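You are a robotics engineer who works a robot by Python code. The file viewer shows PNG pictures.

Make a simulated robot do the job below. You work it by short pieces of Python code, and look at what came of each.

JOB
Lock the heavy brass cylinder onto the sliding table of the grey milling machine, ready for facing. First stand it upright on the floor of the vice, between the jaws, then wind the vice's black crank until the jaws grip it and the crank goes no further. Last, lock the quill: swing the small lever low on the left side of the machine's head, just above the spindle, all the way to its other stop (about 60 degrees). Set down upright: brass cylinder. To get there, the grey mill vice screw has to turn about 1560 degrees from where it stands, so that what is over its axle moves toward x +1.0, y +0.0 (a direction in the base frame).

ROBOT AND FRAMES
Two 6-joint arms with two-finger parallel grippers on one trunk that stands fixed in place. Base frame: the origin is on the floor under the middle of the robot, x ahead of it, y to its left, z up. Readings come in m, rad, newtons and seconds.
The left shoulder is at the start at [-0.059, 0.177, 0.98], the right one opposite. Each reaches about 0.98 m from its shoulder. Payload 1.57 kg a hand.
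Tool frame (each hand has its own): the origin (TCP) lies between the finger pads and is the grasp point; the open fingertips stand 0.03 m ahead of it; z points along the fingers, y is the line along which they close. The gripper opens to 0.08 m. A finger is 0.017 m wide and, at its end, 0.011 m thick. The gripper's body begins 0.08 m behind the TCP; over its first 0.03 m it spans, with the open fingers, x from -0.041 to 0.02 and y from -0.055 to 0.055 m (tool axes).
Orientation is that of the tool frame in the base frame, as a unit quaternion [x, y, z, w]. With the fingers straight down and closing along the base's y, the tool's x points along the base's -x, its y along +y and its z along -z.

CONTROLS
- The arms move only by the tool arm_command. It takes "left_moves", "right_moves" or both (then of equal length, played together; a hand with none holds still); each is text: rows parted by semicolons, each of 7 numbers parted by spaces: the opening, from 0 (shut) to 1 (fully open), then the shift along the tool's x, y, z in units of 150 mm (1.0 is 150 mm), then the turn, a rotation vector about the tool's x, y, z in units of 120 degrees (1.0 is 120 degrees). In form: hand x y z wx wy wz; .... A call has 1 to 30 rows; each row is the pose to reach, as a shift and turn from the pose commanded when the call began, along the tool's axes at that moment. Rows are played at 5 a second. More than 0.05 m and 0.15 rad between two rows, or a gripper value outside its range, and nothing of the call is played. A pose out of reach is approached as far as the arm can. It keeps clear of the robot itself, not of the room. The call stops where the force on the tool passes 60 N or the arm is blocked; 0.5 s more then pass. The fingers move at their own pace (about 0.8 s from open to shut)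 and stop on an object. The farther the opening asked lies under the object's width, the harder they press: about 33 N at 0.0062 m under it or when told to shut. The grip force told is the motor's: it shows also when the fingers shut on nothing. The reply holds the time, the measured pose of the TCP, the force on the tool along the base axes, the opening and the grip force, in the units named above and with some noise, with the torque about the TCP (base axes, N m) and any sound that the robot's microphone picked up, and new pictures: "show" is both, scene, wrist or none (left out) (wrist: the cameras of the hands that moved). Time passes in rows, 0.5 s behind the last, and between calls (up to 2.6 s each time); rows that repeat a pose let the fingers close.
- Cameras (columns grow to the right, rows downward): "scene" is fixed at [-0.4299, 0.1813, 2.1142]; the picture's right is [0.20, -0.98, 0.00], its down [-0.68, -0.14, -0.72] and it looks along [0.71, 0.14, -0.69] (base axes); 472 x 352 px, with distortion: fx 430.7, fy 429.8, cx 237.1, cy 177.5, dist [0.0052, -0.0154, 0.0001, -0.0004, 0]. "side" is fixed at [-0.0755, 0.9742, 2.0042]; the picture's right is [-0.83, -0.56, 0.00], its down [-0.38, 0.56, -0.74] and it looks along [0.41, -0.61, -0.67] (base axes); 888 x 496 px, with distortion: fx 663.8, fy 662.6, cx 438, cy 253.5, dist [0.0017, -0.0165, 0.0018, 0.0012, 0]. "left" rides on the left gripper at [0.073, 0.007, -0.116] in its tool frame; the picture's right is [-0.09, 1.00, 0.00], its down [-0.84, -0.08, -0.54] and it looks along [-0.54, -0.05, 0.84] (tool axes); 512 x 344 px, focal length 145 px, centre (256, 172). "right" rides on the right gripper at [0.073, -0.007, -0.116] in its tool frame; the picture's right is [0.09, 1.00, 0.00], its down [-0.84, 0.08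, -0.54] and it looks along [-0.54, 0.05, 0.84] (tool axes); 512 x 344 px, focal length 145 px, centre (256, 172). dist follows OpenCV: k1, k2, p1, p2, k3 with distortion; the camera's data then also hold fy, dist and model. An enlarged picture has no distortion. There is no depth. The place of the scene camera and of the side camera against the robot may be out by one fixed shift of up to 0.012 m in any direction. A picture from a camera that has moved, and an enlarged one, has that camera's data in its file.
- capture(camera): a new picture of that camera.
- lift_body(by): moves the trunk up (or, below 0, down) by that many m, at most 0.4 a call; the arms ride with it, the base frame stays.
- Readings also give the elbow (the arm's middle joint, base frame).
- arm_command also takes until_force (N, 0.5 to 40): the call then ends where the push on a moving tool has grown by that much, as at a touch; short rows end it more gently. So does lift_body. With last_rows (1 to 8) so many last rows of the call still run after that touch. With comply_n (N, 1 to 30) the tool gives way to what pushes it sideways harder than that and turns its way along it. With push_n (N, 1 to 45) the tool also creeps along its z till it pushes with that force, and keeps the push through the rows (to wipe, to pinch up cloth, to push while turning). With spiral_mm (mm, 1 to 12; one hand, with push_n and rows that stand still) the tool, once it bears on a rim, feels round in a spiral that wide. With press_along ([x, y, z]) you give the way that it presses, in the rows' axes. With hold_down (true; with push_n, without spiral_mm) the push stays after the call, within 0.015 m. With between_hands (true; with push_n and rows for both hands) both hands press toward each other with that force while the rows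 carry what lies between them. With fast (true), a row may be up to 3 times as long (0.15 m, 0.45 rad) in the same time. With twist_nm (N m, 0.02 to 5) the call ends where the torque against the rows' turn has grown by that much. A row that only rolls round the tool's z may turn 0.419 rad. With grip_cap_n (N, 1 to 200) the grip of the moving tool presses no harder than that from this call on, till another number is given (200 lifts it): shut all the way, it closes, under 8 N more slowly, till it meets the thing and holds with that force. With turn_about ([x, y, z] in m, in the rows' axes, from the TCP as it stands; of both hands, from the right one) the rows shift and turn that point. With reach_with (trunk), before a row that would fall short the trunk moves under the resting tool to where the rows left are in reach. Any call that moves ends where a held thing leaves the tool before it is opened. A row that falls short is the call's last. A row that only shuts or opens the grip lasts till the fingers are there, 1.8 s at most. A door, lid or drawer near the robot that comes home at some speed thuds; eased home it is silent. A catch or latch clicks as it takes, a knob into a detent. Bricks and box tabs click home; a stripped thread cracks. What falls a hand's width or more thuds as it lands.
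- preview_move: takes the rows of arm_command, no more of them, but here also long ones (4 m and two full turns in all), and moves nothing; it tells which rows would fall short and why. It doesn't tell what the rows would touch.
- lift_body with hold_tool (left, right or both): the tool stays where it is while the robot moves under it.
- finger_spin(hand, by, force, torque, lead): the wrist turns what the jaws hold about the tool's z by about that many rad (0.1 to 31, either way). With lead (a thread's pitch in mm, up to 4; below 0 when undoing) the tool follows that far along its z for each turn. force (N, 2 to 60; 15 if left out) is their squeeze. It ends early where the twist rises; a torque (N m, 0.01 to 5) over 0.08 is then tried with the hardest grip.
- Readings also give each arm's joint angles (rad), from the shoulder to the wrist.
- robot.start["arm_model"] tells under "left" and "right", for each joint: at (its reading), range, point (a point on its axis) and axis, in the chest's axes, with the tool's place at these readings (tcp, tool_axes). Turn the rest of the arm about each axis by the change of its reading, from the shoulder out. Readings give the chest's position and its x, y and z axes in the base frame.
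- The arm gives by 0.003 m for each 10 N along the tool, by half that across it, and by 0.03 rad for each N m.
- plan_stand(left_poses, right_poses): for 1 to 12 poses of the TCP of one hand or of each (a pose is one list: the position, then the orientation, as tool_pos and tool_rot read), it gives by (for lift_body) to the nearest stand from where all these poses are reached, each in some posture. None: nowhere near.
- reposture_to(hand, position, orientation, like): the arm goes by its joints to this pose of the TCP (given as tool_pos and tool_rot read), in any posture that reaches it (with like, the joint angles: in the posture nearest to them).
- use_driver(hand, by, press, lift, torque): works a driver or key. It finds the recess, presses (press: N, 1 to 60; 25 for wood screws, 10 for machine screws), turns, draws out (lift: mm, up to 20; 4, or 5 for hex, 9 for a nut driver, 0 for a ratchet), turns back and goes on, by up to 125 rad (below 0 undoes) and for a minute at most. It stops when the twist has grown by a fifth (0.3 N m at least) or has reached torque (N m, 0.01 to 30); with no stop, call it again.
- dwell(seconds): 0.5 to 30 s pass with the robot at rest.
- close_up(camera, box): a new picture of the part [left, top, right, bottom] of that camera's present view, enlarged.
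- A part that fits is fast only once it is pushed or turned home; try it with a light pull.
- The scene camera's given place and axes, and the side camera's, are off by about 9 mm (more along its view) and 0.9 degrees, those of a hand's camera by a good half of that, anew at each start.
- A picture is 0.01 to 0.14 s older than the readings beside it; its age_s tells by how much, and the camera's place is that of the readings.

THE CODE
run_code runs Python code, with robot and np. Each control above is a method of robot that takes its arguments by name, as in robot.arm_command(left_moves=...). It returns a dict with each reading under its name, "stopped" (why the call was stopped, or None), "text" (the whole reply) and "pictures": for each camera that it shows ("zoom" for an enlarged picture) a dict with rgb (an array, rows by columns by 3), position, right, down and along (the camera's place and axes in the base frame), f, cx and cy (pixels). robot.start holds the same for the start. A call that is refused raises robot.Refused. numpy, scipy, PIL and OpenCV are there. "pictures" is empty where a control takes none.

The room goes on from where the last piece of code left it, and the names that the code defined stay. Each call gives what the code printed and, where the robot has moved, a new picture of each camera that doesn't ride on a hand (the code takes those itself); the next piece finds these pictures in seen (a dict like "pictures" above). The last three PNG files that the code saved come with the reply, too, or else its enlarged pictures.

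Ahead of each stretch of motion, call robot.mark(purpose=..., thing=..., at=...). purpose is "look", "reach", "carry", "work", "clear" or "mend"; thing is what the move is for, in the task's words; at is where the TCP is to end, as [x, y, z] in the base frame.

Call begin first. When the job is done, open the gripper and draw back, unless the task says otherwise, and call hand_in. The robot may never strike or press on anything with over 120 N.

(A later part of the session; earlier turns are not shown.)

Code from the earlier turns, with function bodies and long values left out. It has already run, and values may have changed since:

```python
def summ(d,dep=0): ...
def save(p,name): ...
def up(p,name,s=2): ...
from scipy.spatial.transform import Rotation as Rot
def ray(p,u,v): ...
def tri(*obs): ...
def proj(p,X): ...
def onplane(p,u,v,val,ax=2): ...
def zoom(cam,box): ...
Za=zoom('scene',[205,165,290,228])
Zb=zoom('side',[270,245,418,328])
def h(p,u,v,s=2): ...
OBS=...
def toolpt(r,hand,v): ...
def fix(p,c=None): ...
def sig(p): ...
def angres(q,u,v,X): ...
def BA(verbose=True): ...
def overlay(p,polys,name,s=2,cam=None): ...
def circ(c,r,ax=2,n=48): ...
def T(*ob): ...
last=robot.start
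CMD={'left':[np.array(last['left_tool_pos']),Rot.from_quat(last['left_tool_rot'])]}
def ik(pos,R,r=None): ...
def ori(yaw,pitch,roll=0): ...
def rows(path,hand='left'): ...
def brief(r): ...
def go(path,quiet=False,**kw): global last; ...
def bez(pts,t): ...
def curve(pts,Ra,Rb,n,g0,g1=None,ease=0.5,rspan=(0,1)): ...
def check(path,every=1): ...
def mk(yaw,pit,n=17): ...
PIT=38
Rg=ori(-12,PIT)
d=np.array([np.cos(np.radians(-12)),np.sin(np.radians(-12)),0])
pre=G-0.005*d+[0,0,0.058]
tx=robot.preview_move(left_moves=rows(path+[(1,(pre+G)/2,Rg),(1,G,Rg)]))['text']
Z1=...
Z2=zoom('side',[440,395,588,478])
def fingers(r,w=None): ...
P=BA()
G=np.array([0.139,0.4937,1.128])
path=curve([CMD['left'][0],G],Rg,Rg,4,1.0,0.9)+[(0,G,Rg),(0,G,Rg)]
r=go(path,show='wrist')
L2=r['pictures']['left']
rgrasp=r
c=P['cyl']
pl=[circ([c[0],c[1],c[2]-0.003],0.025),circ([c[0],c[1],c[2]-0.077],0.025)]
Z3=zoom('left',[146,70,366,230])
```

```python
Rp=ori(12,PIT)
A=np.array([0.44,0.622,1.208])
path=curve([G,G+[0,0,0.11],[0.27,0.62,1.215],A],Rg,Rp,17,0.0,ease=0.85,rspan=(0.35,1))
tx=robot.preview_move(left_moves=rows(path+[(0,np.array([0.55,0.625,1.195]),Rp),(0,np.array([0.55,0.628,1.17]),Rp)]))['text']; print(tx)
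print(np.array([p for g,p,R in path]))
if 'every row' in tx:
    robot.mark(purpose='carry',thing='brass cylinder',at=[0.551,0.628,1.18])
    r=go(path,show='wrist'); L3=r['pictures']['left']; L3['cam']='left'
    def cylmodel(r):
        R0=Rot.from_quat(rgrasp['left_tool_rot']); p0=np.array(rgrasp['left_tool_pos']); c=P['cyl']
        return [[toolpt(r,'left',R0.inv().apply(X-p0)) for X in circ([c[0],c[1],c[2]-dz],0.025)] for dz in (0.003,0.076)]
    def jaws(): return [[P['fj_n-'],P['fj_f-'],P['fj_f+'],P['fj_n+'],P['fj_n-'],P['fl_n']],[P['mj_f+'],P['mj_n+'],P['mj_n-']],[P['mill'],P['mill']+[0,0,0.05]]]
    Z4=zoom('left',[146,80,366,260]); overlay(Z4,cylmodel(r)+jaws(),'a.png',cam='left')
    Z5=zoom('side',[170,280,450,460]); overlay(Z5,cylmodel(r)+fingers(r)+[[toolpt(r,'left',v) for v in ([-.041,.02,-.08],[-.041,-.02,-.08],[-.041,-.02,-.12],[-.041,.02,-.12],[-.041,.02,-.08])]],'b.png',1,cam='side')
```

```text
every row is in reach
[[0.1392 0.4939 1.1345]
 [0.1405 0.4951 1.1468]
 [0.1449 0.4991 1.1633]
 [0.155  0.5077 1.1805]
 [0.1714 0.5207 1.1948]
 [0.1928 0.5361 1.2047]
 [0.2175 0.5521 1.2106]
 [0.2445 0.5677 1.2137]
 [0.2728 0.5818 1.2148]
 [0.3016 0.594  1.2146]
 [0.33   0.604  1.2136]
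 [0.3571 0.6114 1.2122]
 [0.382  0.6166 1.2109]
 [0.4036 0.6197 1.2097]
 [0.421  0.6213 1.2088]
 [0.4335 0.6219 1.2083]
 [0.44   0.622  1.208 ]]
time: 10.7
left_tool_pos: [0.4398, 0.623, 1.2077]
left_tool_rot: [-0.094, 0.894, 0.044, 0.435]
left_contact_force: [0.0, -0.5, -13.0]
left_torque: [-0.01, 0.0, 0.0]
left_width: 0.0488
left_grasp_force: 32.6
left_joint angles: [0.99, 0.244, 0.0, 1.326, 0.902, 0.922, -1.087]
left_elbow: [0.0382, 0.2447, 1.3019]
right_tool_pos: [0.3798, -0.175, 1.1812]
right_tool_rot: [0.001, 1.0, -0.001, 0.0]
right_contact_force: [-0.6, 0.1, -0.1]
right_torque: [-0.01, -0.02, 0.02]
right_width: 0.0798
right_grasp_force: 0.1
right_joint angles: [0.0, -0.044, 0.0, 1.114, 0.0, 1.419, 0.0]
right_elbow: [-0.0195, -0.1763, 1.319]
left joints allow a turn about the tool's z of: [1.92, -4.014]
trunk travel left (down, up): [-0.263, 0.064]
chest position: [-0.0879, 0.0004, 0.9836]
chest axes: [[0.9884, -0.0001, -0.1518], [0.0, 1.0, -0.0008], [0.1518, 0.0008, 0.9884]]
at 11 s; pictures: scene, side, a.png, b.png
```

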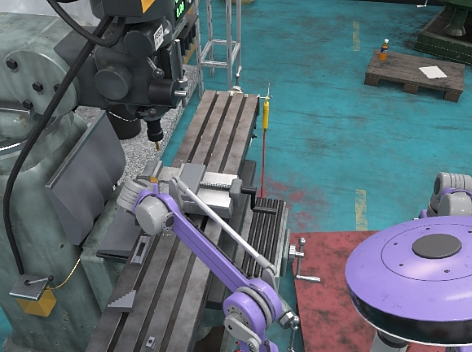

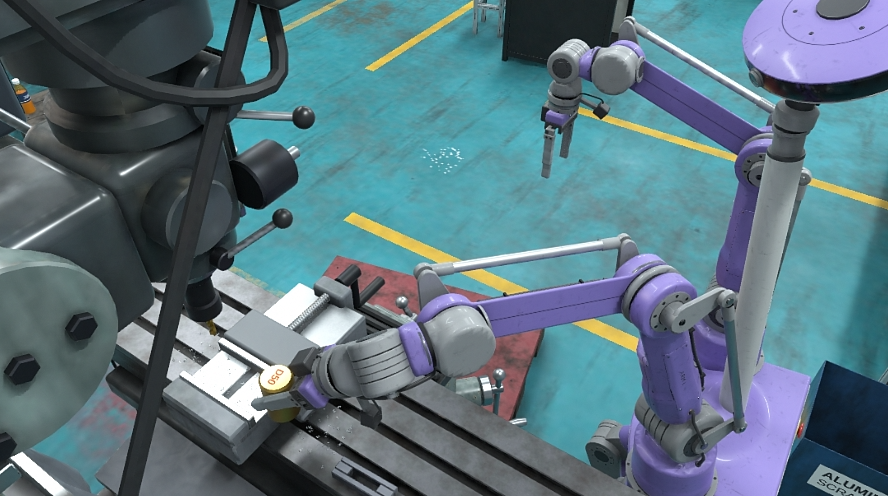

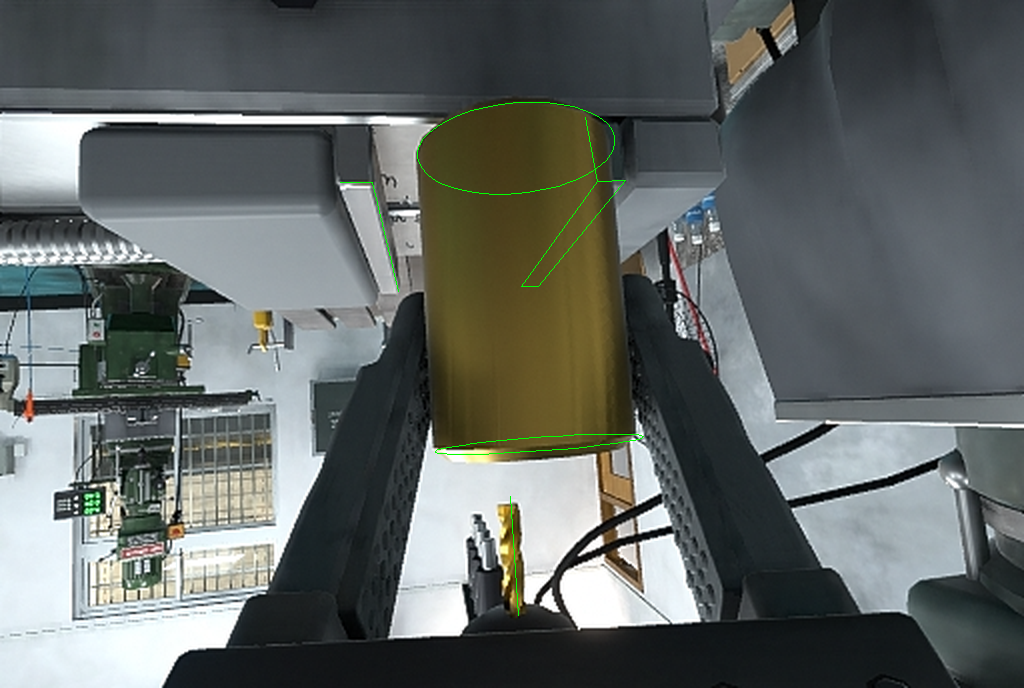

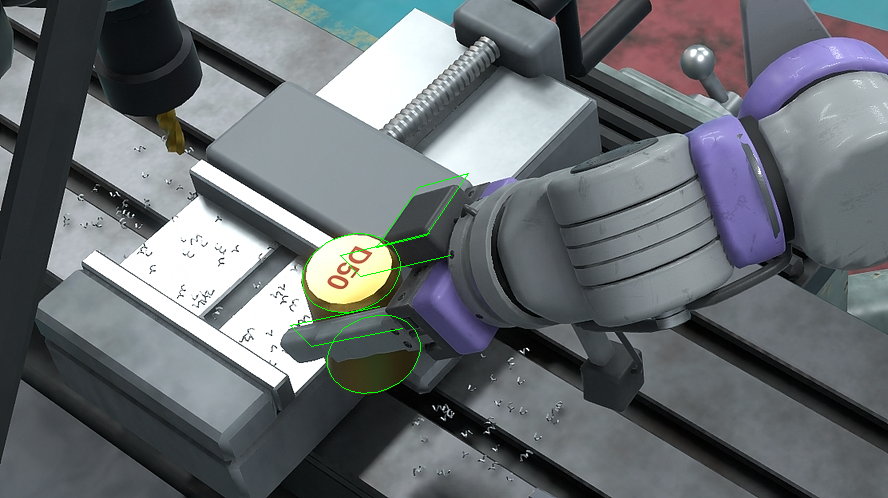

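```python
B=np.array([0.5505,0.6262,1.187])
path=curve([A,[0.53,0.625,1.203],B],Rp,Rp,7,0.0,ease=0.85)
r=go(path,quiet=True)
if r['stopped'] is None:
    path=[(0,B-[0,0,0.0015*i],Rp) for i in range(1,10)]
    r=go(path,until_force=6,show='wrist')
    Z4=zoom('left',[146,80,366,260]); overlay(Z4,cylmodel(r)+jaws(),'a.png',cam='left')
    Z5=zoom('side',[150,280,400,440]); save(Z5,'b.png')
```

```text
t 12.5 stop None pos [0.551, 0.6254, 1.1852] F [0.0, -0.3, -13.0] T [-0.01, 0.03, 0.01] w 0.0488 gf 32.8
time: 13.9
left_tool_pos: [0.5502, 0.627, 1.1829]
left_tool_rot: [-0.094, 0.895, 0.044, 0.435]
left_contact_force: [0.9, -0.5, -13.2]
left_torque: [0.0, -0.01, -0.02]
left_width: 0.0488
left_grasp_force: 32.9
left_joint angles: [0.826, 0.492, 0.0, 1.248, 0.81, 0.798, -0.944]
left_elbow: [0.0938, 0.2938, 1.2632]
right_tool_pos: [0.3801, -0.175, 1.1811]
right_tool_rot: [0.001, 1.0, -0.001, 0.0]
right_contact_force: [0.1, 0.2, 0.5]
right_torque: [0.01, 0.0, 0.02]
right_width: 0.0798
right_grasp_force: 0.2
right_joint angles: [0.0, -0.044, 0.0, 1.114, 0.0, 1.419, 0.0]
right_elbow: [-0.0195, -0.1763, 1.319]
left joints allow a turn about the tool's z of: [1.92, -3.84]
trunk travel left (down, up): [-0.263, 0.064]
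chest position: [-0.0877, 0.0004, 0.9835]
chest axes: [[0.9884, -0.0001, -0.1521], [0.0, 1.0, -0.0008], [0.1521, 0.0008, 0.9884]]
stopped in row 5 (left hand): the force on the tool changed by as much as was asked; the commanded pose now lies on the row's line, as far along as the tool got
at 14 s; pictures: scene, side, a.png, b.png
```

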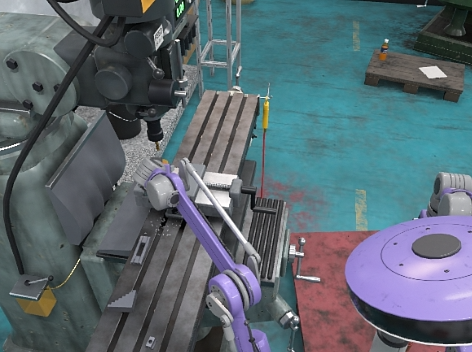

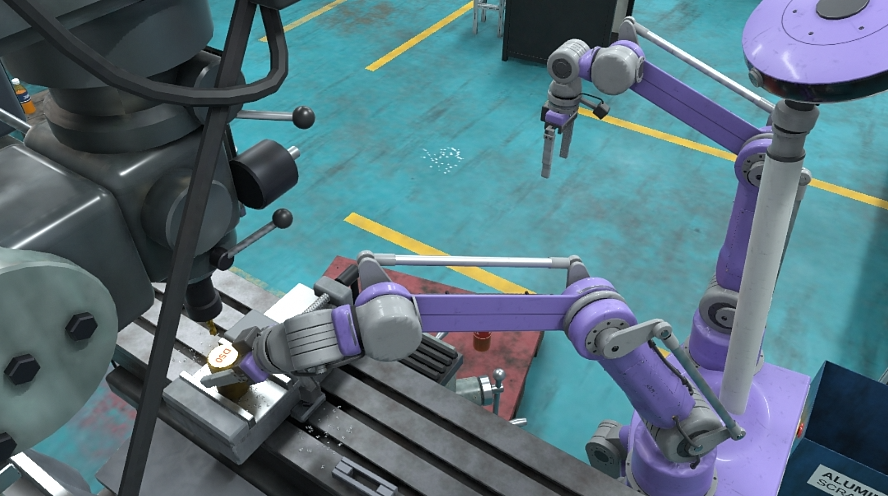

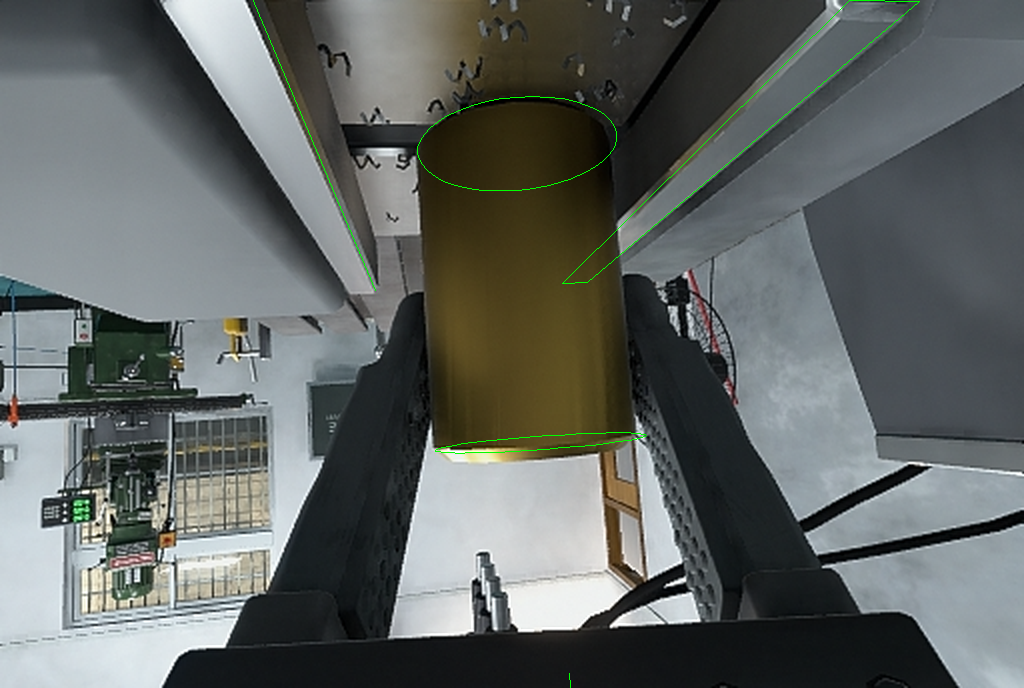

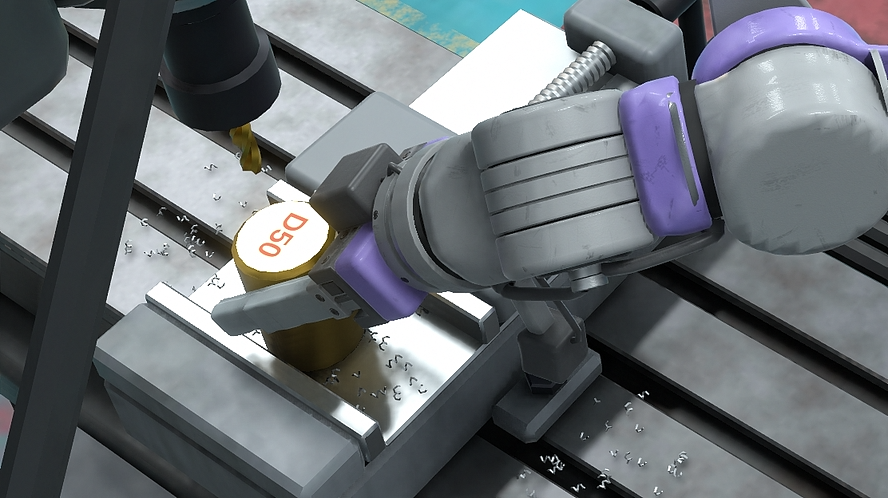

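```python
CMD['left']=[np.array([B[0],B[1],last['left_tool_pos'][2]]),Rp]
B2=CMD['left'][0]-[0,0,0.003]
r=go([(0,B2+[0,0,0.0015],Rp),(0,B2,Rp)],quiet=True)
if r['left_contact_force'][2]>-8:
    robot.mark(purpose='clear',thing='brass cylinder',at=[0.46,0.605,1.21])
    r=go([(0.9,B2,Rp)],quiet=True)
    Z4=zoom('left',[146,80,366,260]); up(Z4,'a.png')
def crank_ori(b,a):
    b,a=np.radians([b,a]); z=np.array([np.cos(b)*np.cos(a),np.sin(a),-np.sin(b)*np.cos(a)]); y=-np.array([np.sin(b),0,np.cos(b)])
    return Rot.from_matrix(np.c_[np.cross(y,z),y,z])
HC=np.array([0.5503,0.277,1.136]); RC=0.085
def hp(phi,R=None): return HC+(R or RC)*np.array([np.sin(np.radians(phi)),0,np.cos(np.radians(phi))])
for b,a in ((35,25),(35,10),(45,25)):
    Rc=crank_ori(b,a); Q=np.array([ik(hp(f),Rc) for f in range(0,360,15)])
    print(b,a,Rc.as_matrix()[:,0],Q.min(0),Q.max(0))
```

```text
t 14.5 stop None pos [0.5487, 0.6252, 1.1843] F [2.4, 1.7, -3.7] T [-0.04, 0.04, 0.01] w 0.0488 gf 33.8
t 16.9 stop None pos [0.5498, 0.6242, 1.1843] F [0.2, 0.4, 0.2] T [-0.01, -0.03, 0.03] w 0.072 gf 0.1
35 25 [ 0.3462 -0.9063 -0.2424] [ 0.0128 -0.3007  1.3245 -0.7986  0.6082  2.2546  0.3652] [ 0.0197  0.1965  1.8643 -0.7917  0.6131  2.263   0.5344]
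35 10 [ 0.1422 -0.9848 -0.0996] [ 0.1295 -0.3293  1.2975 -0.1326  0.4515  1.4695  0.3642] [0.2011 0.1619 1.8384 0.014  0.4558 1.6326 0.533 ]
45 25 [ 0.2988 -0.9063 -0.2988] [ 0.0124 -0.2442  1.223  -0.6568  0.7404  2.0712  0.3993] [ 0.0186  0.2589  1.7684 -0.6514  0.7442  2.0786  0.5687]
at 17 s; pictures: scene, side, a.png
```

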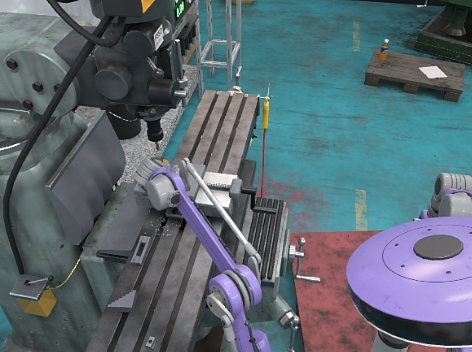

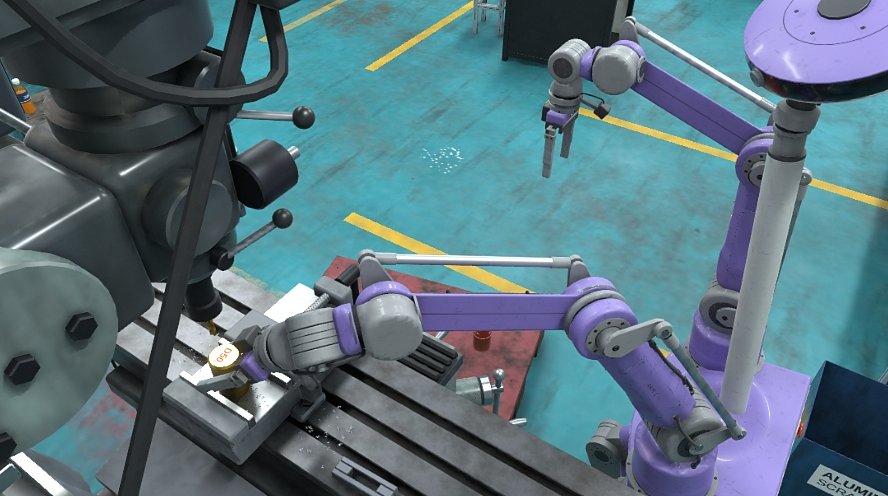

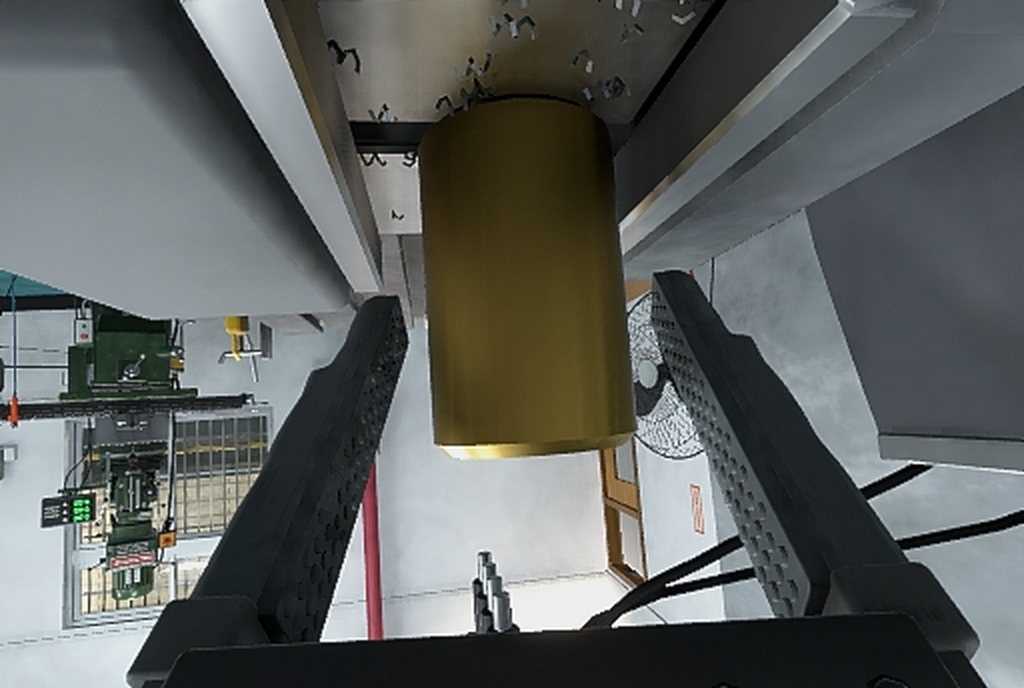

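```python
def crank_ori(b,a):
    b,a=np.radians([b,a]); z=np.array([np.cos(b)*np.cos(a),np.sin(a),-np.sin(b)*np.cos(a)]); y=np.array([np.sin(b),0,np.cos(b)])
    return Rot.from_matrix(np.c_[np.cross(y,z),y,z])
Rc=crank_ori(35,30)
H0=hp(180); preH=H0-0.06*Rc.as_matrix()[:,2]
path=curve([B2,B2+[-0.13,-0.01,0.03],[0.36,0.60,1.23],[0.38,0.22,1.19],preH],Rp,Rc,20,0.9,0.9,ease=0.6,rspan=(0.14,0.96))
path=[(0.9 if i<5 else max(0.6,0.9-0.03*(i-4)),p,R) for i,(g,p,R) in enumerate(path)]
check(path)
print(robot.preview_move(left_moves=rows(path[::2]+[(0.6,hp(f),Rc) for f in range(180,541,20)]))['text'])
```

```text
0 0.9 [0.5373 0.6251 1.183 ] step 0.014 0.000 [ 0.84  0.45  1.28  0.82  0.8  -0.96  0.6 ]
1 0.9 [0.5199 0.6233 1.1871] step 0.018 0.000 [ 0.86  0.4   1.3   0.83  0.82 -0.98  0.6 ]
2 0.9 [0.4987 0.6197 1.1921] step 0.022 0.000 [ 0.89  0.35  1.31  0.85  0.84 -1.    0.58]
3 0.9 [0.4748 0.6124 1.1975] step 0.026 0.005 [ 0.92  0.28  1.33  0.86  0.86 -1.03  0.57]
4 0.9 [0.4505 0.5985 1.2026] step 0.028 0.107 [ 0.93  0.19  1.34  0.84  0.86 -1.13  0.55]
5 0.87 [0.4294 0.576  1.206 ] step 0.031 0.116 [ 0.93  0.09  1.35  0.81  0.84 -1.22  0.53]
6 0.84 [0.4143 0.5467 1.2067] step 0.033 0.124 [ 0.9  -0.01  1.35  0.76  0.8  -1.29  0.51]
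7 0.81 [0.405  0.5135 1.205 ] step 0.035 0.130 [ 0.85 -0.11  1.35  0.69  0.75 -1.34  0.49]
8 0.78 [0.4004 0.4784 1.2012] step 0.036 0.133 [ 0.77 -0.21  1.35  0.58  0.68 -1.35  0.47]
9 0.75 [0.3995 0.4428 1.1957] step 0.036 0.135 [ 0.67 -0.29  1.35  0.42  0.6  -1.3   0.45]
10 0.72 [0.4018 0.4075 1.1885] step 0.036 0.135 [ 0.54 -0.35  1.36  0.19  0.55 -1.17  0.43]
11 0.69 [0.407  0.3734 1.1797] step 0.036 0.133 [ 0.41 -0.39  1.38 -0.09  0.52 -0.98  0.42]
12 0.66 [0.4148 0.3414 1.1695] step 0.035 0.130 [ 0.27 -0.4   1.41 -0.38  0.55 -0.79  0.41]
13 0.63 [0.4251 0.3122 1.1577] step 0.033 0.124 [ 0.14 -0.39  1.46 -0.61  0.6  -0.66  0.4 ]
14 0.6 [0.4377 0.2871 1.1446] step 0.031 0.116 [ 0.03 -0.36  1.52 -0.77  0.67 -0.6   0.39]
15 0.6 [0.4524 0.2673 1.1302] step 0.029 0.107 [-0.05 -0.31  1.59 -0.87  0.72 -0.59  0.38]
16 0.6 [0.4684 0.254  1.1154] step 0.026 0.096 [-0.09 -0.25  1.66 -0.94  0.76 -0.61  0.38]
17 0.6 [0.484  0.2473 1.1014] step 0.022 0.083 [-0.11 -0.19  1.72 -0.98  0.78 -0.66  0.38]
18 0.6 [0.4975 0.2458 1.0896] step 0.018 0.035 [-0.12 -0.14  1.77 -0.99  0.78 -0.68  0.38]
19 0.6 [0.5077 0.247  1.0808] step 0.014 0.000 [-0.11 -0.1   1.8  -0.99  0.77 -0.68  0.39]
every row is in reach
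every row is in reach
at 17 s; pictures: scene, side
```

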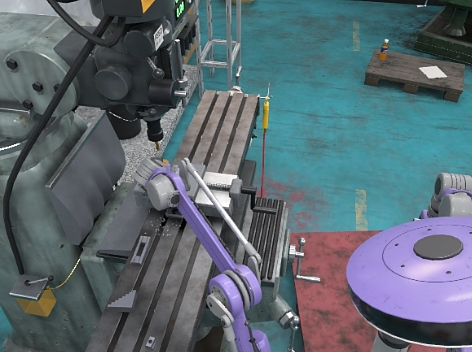

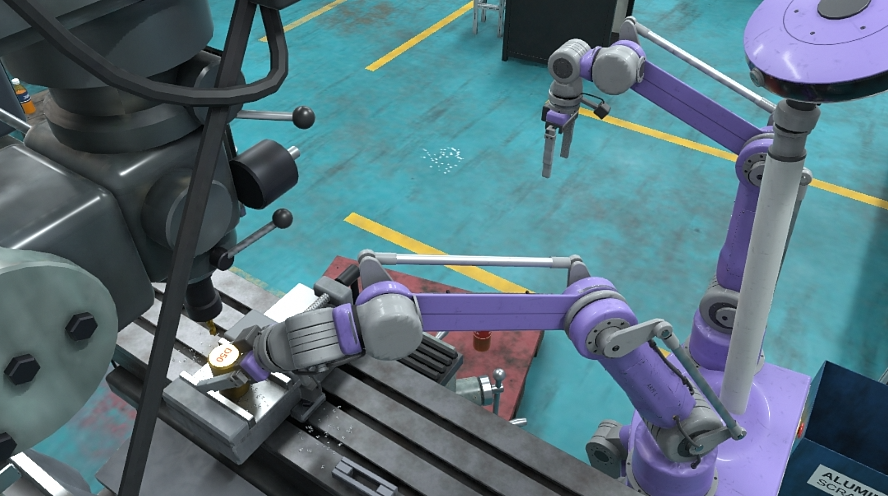

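```python
robot.mark(purpose='reach',thing="vice's black crank",at=[float(x) for x in H0])
r=go(path,show='wrist')
print('cmd',CMD['left'][0],(CMD['left'][1].inv()*Rot.from_quat(r['left_tool_rot'])).as_rotvec())
def crankmodel(phi):
    p=hp(phi); out=[circ([HC[0],y,HC[2]],0.0135,1) for y in (0.3165,0.362)]+[circ([p[0],y,p[2]],0.011,1) for y in (0.247,0.323)]
    return out
Z6=zoom('left',[156,80,376,230]); overlay(Z6,crankmodel(180)+fingers(r),'a.png',cam='left')
Z7=zoom('side',[290,235,438,318]); overlay(Z7,crankmodel(180)+fingers(r),'b.png',1,cam='side')
Z8=zoom('side',[155,325,325,445]); Z8['cam']='side'; save(Z8,'c.png')
```

```text
time: 21.3
left_tool_pos: [0.5054, 0.2464, 1.0804]
left_tool_rot: [0.522, 0.69, 0.478, 0.154]
left_contact_force: [0.1, 0.8, -0.2]
left_torque: [-0.01, 0.01, 0.0]
left_width: 0.0479
left_grasp_force: 0.0
left_joint angles: [-0.106, -0.099, 0.0, 1.801, -0.986, 0.766, -0.688]
left_elbow: [-0.0412, 0.1797, 1.3222]
right_tool_pos: [0.3793, -0.1776, 1.1791]
right_tool_rot: [0.001, 1.0, 0.0, 0.0]
right_contact_force: [0.5, 0.7, -0.1]
right_torque: [0.0, 0.0, -0.02]
right_width: 0.0798
right_grasp_force: 0.1
right_joint angles: [0.0, -0.044, 0.0, 1.114, 0.0, 1.419, 0.0]
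right_elbow: [-0.0195, -0.1763, 1.319]
left joints allow a turn about the tool's z of: [2.269, -3.665]
trunk travel left (down, up): [-0.263, 0.064]
chest position: [-0.088, 0.0011, 0.9834]
chest axes: [[0.9885, 0.0, -0.1513], [0.0, 1.0, 0.0], [0.1513, 0.0, 0.9885]]
cmd [0.5077 0.247  1.0808] [-0.0015 -0.0018  0.0005]
at 21 s; pictures: scene, side, a.png, b.png, c.png
```

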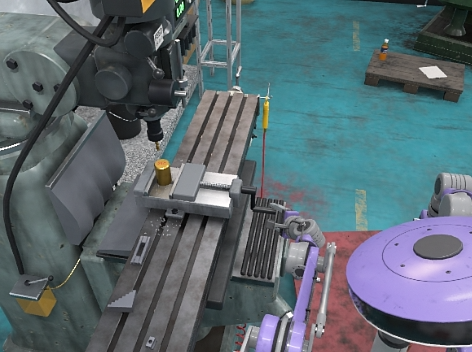

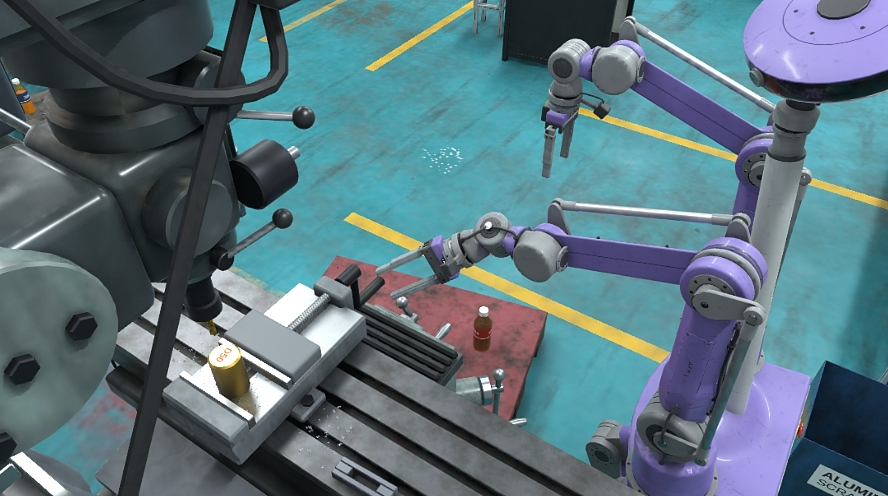

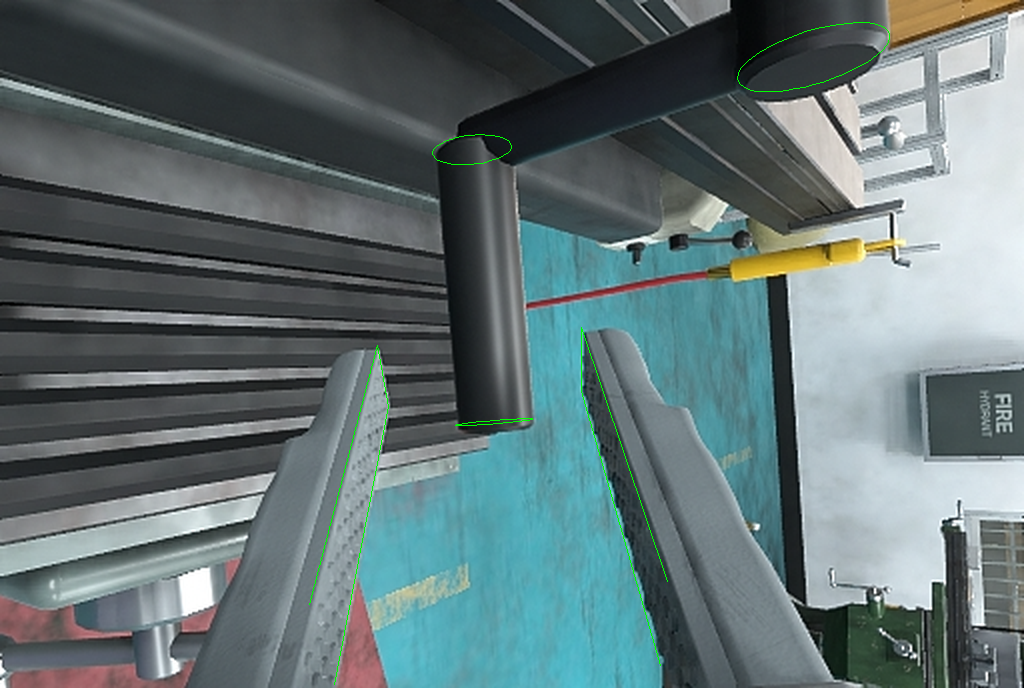

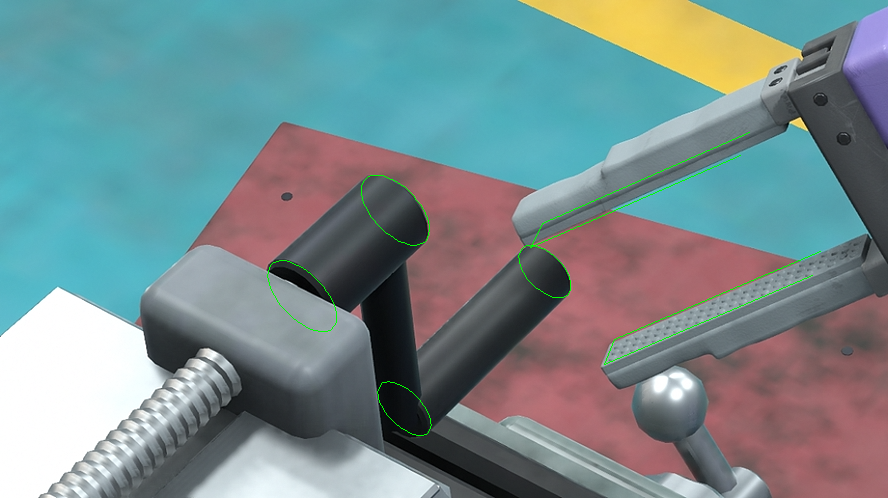

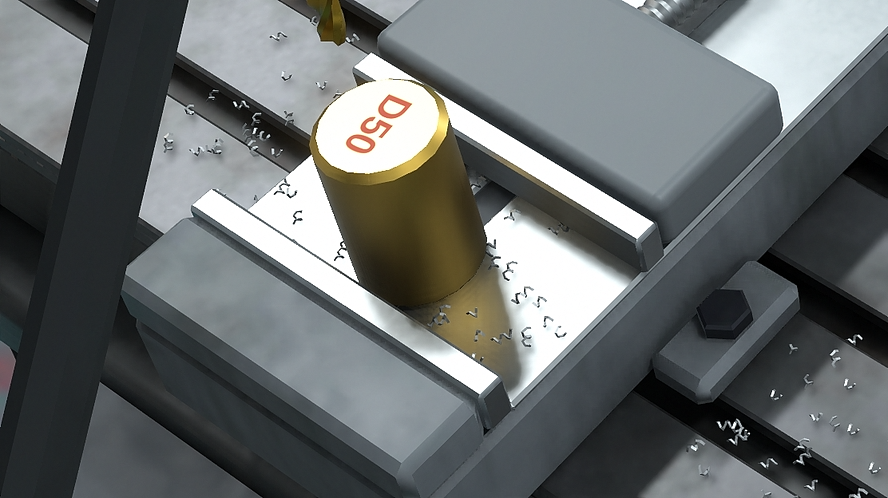

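```python
CMD['left'][0]=CMD['left'][0]+[-0.0015,-0.0005,0]
HC=np.array([0.5505,0.277,1.136]); H0=hp(180)
path=curve([CMD['left'][0],H0],Rc,Rc,4,0.6,0.5)+[(0,H0,Rc),(0,H0,Rc)]
r=go(path,grip_cap_n=15,show='wrist'); print(H0)
Z6=zoom('left',[156,100,376,250]); overlay(Z6,crankmodel(180),'a.png',cam='left')
Z7=zoom('side',[290,235,438,318]); overlay(Z7,crankmodel(180),'b.png',1,cam='side')
```

```text
time: 24.1
left_tool_pos: [0.5518, 0.2778, 1.0507]
left_tool_rot: [0.522, 0.69, 0.478, 0.154]
left_contact_force: [-3.1, -1.6, 0.0]
left_mean force: [-2.3, -0.81, 0.03]
left_torque: [-0.02, 0.01, -0.02]
left_width: 0.0217
left_grasp_force: 12.8
left_joint angles: [-0.021, 0.058, 0.0, 1.878, -0.93, 0.696, -0.761]
left_elbow: [0.013, 0.175, 1.3132]
right_tool_pos: [0.3791, -0.1776, 1.1791]
right_tool_rot: [0.001, 1.0, 0.0, 0.0]
right_contact_force: [0.0, 0.6, -0.6]
right_mean force: [0.62, 0.23, -0.13]
right_torque: [0.0, 0.02, 0.03]
right_width: 0.0798
right_grasp_force: 0.0
right_joint angles: [0.0, -0.044, 0.0, 1.114, 0.0, 1.419, 0.0]
right_elbow: [-0.0195, -0.1763, 1.319]
left joints allow a turn about the tool's z of: [2.269, -3.665]
trunk travel left (down, up): [-0.263, 0.064]
chest position: [-0.0881, 0.0011, 0.9834]
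chest axes: [[0.9885, 0.0, -0.1511], [0.0, 1.0, 0.0], [0.1511, 0.0, 0.9885]]
[0.5505 0.277  1.051 ]
at 24 s; pictures: scene, side, a.png, b.png
```

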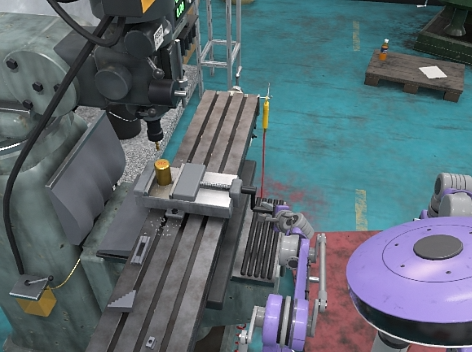

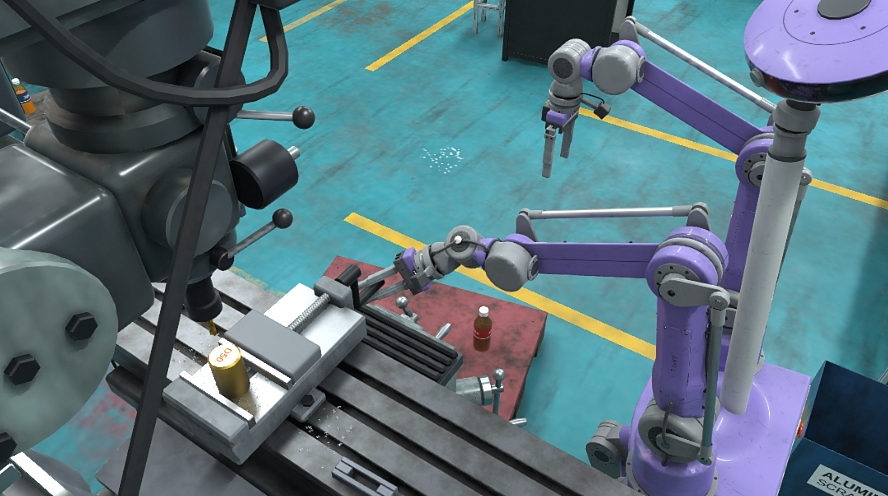

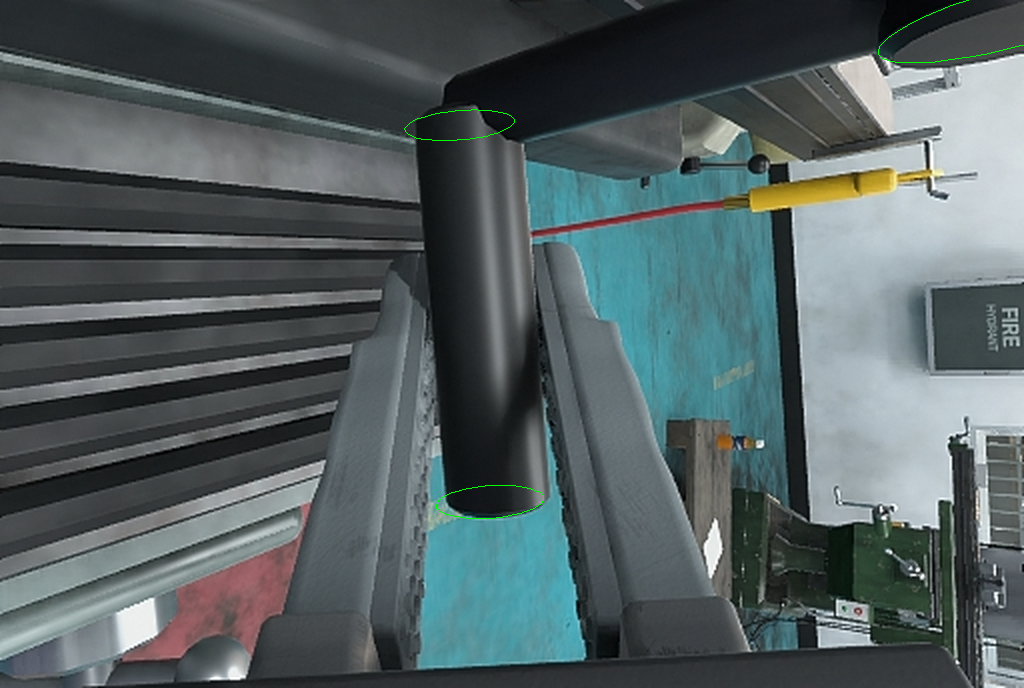

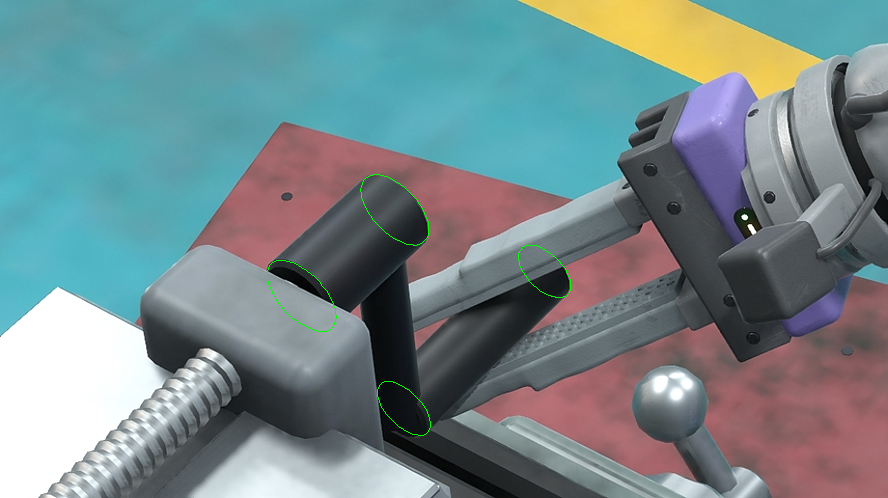

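```python
robot.mark(purpose='work',thing="vice's black crank",at=[float(x) for x in hp(180+1560)])
PHI=180
def wind(steps,**kw):
    global PHI
    ph=PHI+np.cumsum(steps)
    r=go([(0,hp(f),Rc) for f in ph],quiet=True,**kw)
    d=np.array(r['left_tool_pos'])-HC; f=np.degrees(np.arctan2(d[0],d[2])); F=np.array(r['left_contact_force'])
    er=np.array([d[0],0,d[2]])/np.hypot(d[0],d[2]); et=np.array([er[2],0,-er[0]])
    print('phi cmd',ph[-1],ph[-1]%360,'meas %.1f rad %.4f Frad %.1f Ftan %.1f'%(f%360,np.hypot(d[0],d[2]),F@er,F@et))
    for l in r['text'].split('\n'):
        if 'sound' in l or 'heard' in l or 'stopp' in l or 'short' in l: print(l)
    if r['stopped'] is None: PHI=ph[-1]
    return r
def look(phi):
    Z6=zoom('left',[156,100,376,250]); overlay(Z6,crankmodel(phi),'a.png',cam='left')
    Z7=zoom('side',[180,195,480,420]); overlay(Z7,crankmodel(phi)+jaws()[:2],'b.png',1,cam='side')
r=wind([6,10]+[14]*11+[10]); look(PHI)
```

```text
t 27.3 stop None pos [0.5519, 0.277, 1.2219] F [-4.6, -0.5, -5.2] T [0.06, 0.19, -0.13] w 0.0216 gf 14.7
phi cmd 360 0 meas 0.9 rad 0.0859 Frad -5.3 Ftan -4.5
at 27 s; pictures: scene, side, a.png, b.png
```

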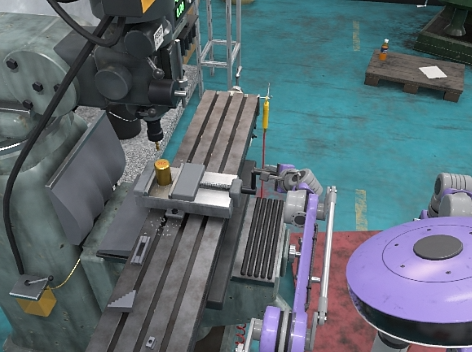

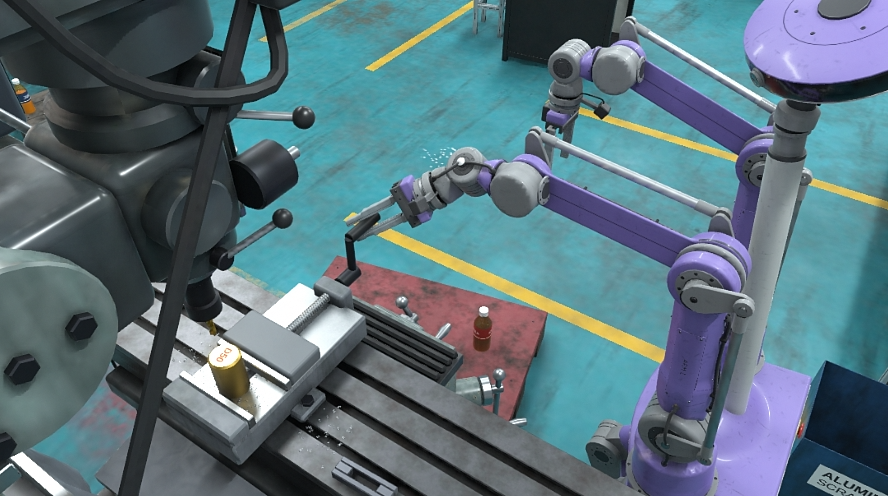

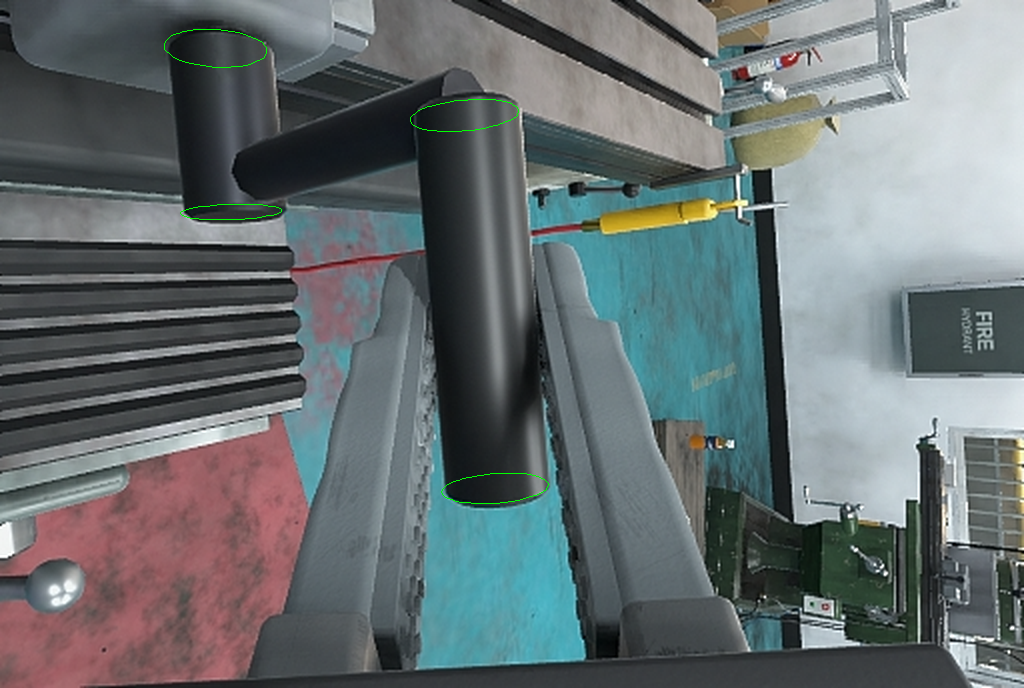

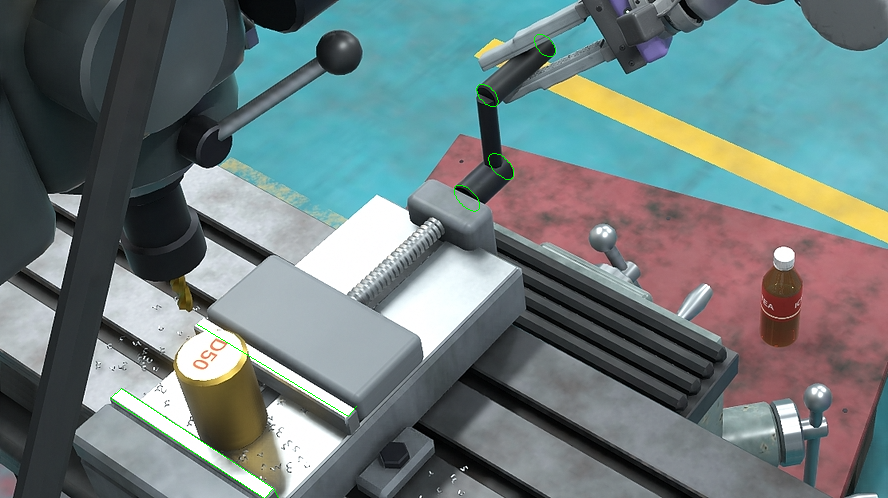

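```python
st=[9,13]+[15.6]*26+[13,9.4]
r=wind(st)
if r['stopped'] is None and np.linalg.norm(r['left_contact_force'])<15 and r['left_width']>0.019:
    r=wind(st)
look(PHI)
```

```text
t 33.9 stop None pos [0.6413, 0.2802, 1.1374] F [10.8, 0.4, 5.6] T [-0.07, 0.33, 0.16] w 0.0209 gf 16.8
phi cmd 810.0000000000002 90.00000000000023 meas 89.1 rad 0.0908 Frad 10.9 Ftan -5.4
t 40.4 stop None pos [0.5535, 0.2763, 1.0513] F [4.8, 4.1, 3.4] T [-0.09, 0.23, 0.02] w 0.0215 gf 15.2
phi cmd 1260.0000000000005 180.00000000000045 meas 178.0 rad 0.0848 Frad -3.2 Ftan -4.9
at 40 s; pictures: scene, side, a.png, b.png
```

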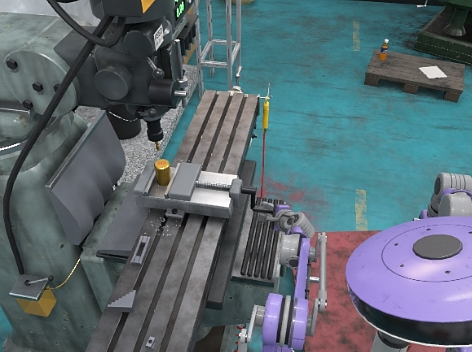

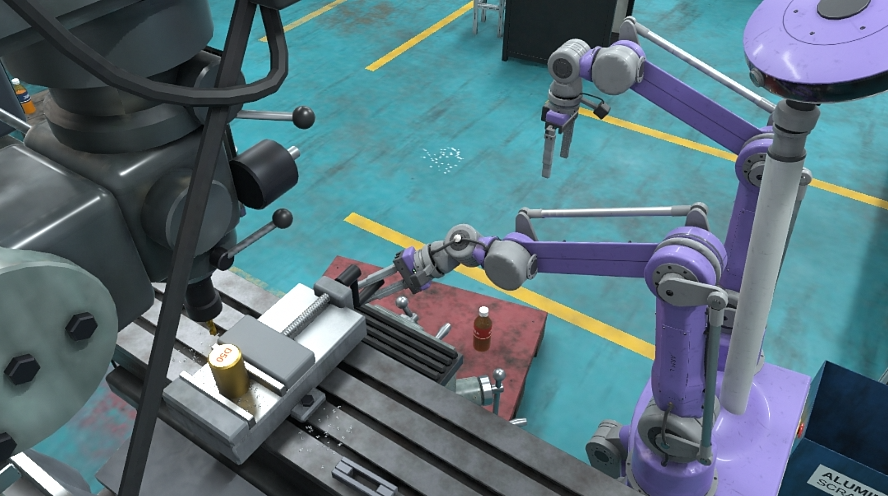

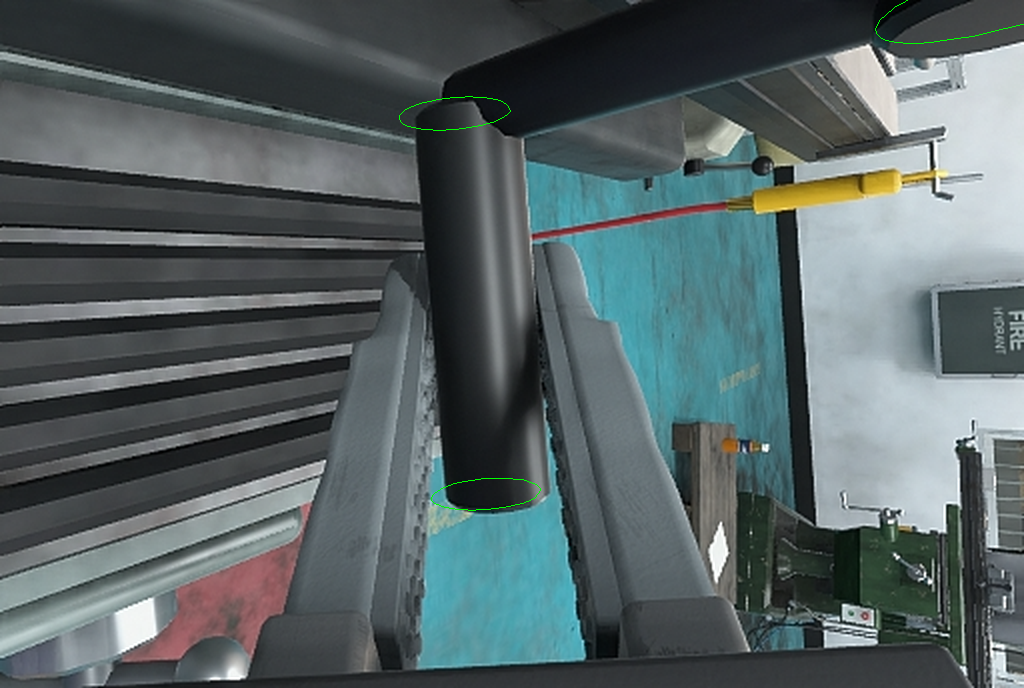

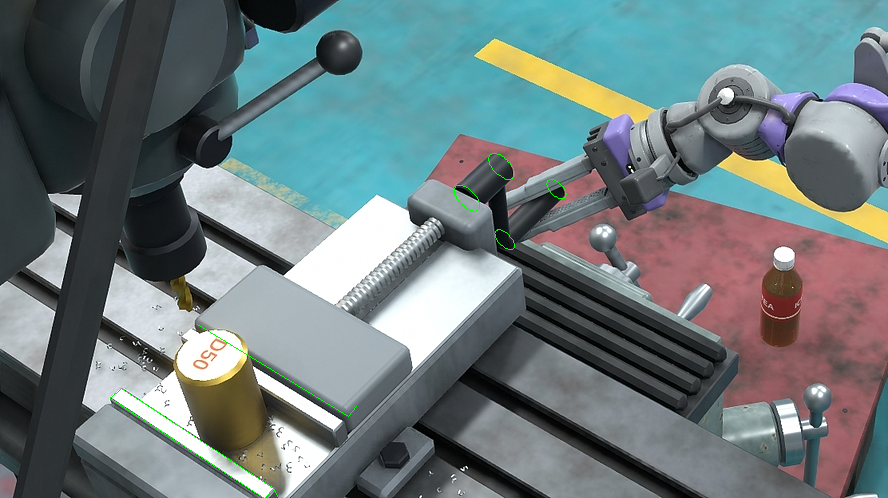

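```python
Z9=zoom('side',[155,335,325,470]); Z9['cam']='side'
def jm(dy): return [[P[k]+[0,dy,0] for k in ('mj_f+','mj_n+','mj_n-')]]
overlay(Z9,jm(0.015),'a.png',1)
Z10=zoom('scene',[128,145,213,208]); overlay(Z10,jm(0.015),'b.png',2,cam='scene')
```

```text
at 40 s; pictures: a.png, b.png
```

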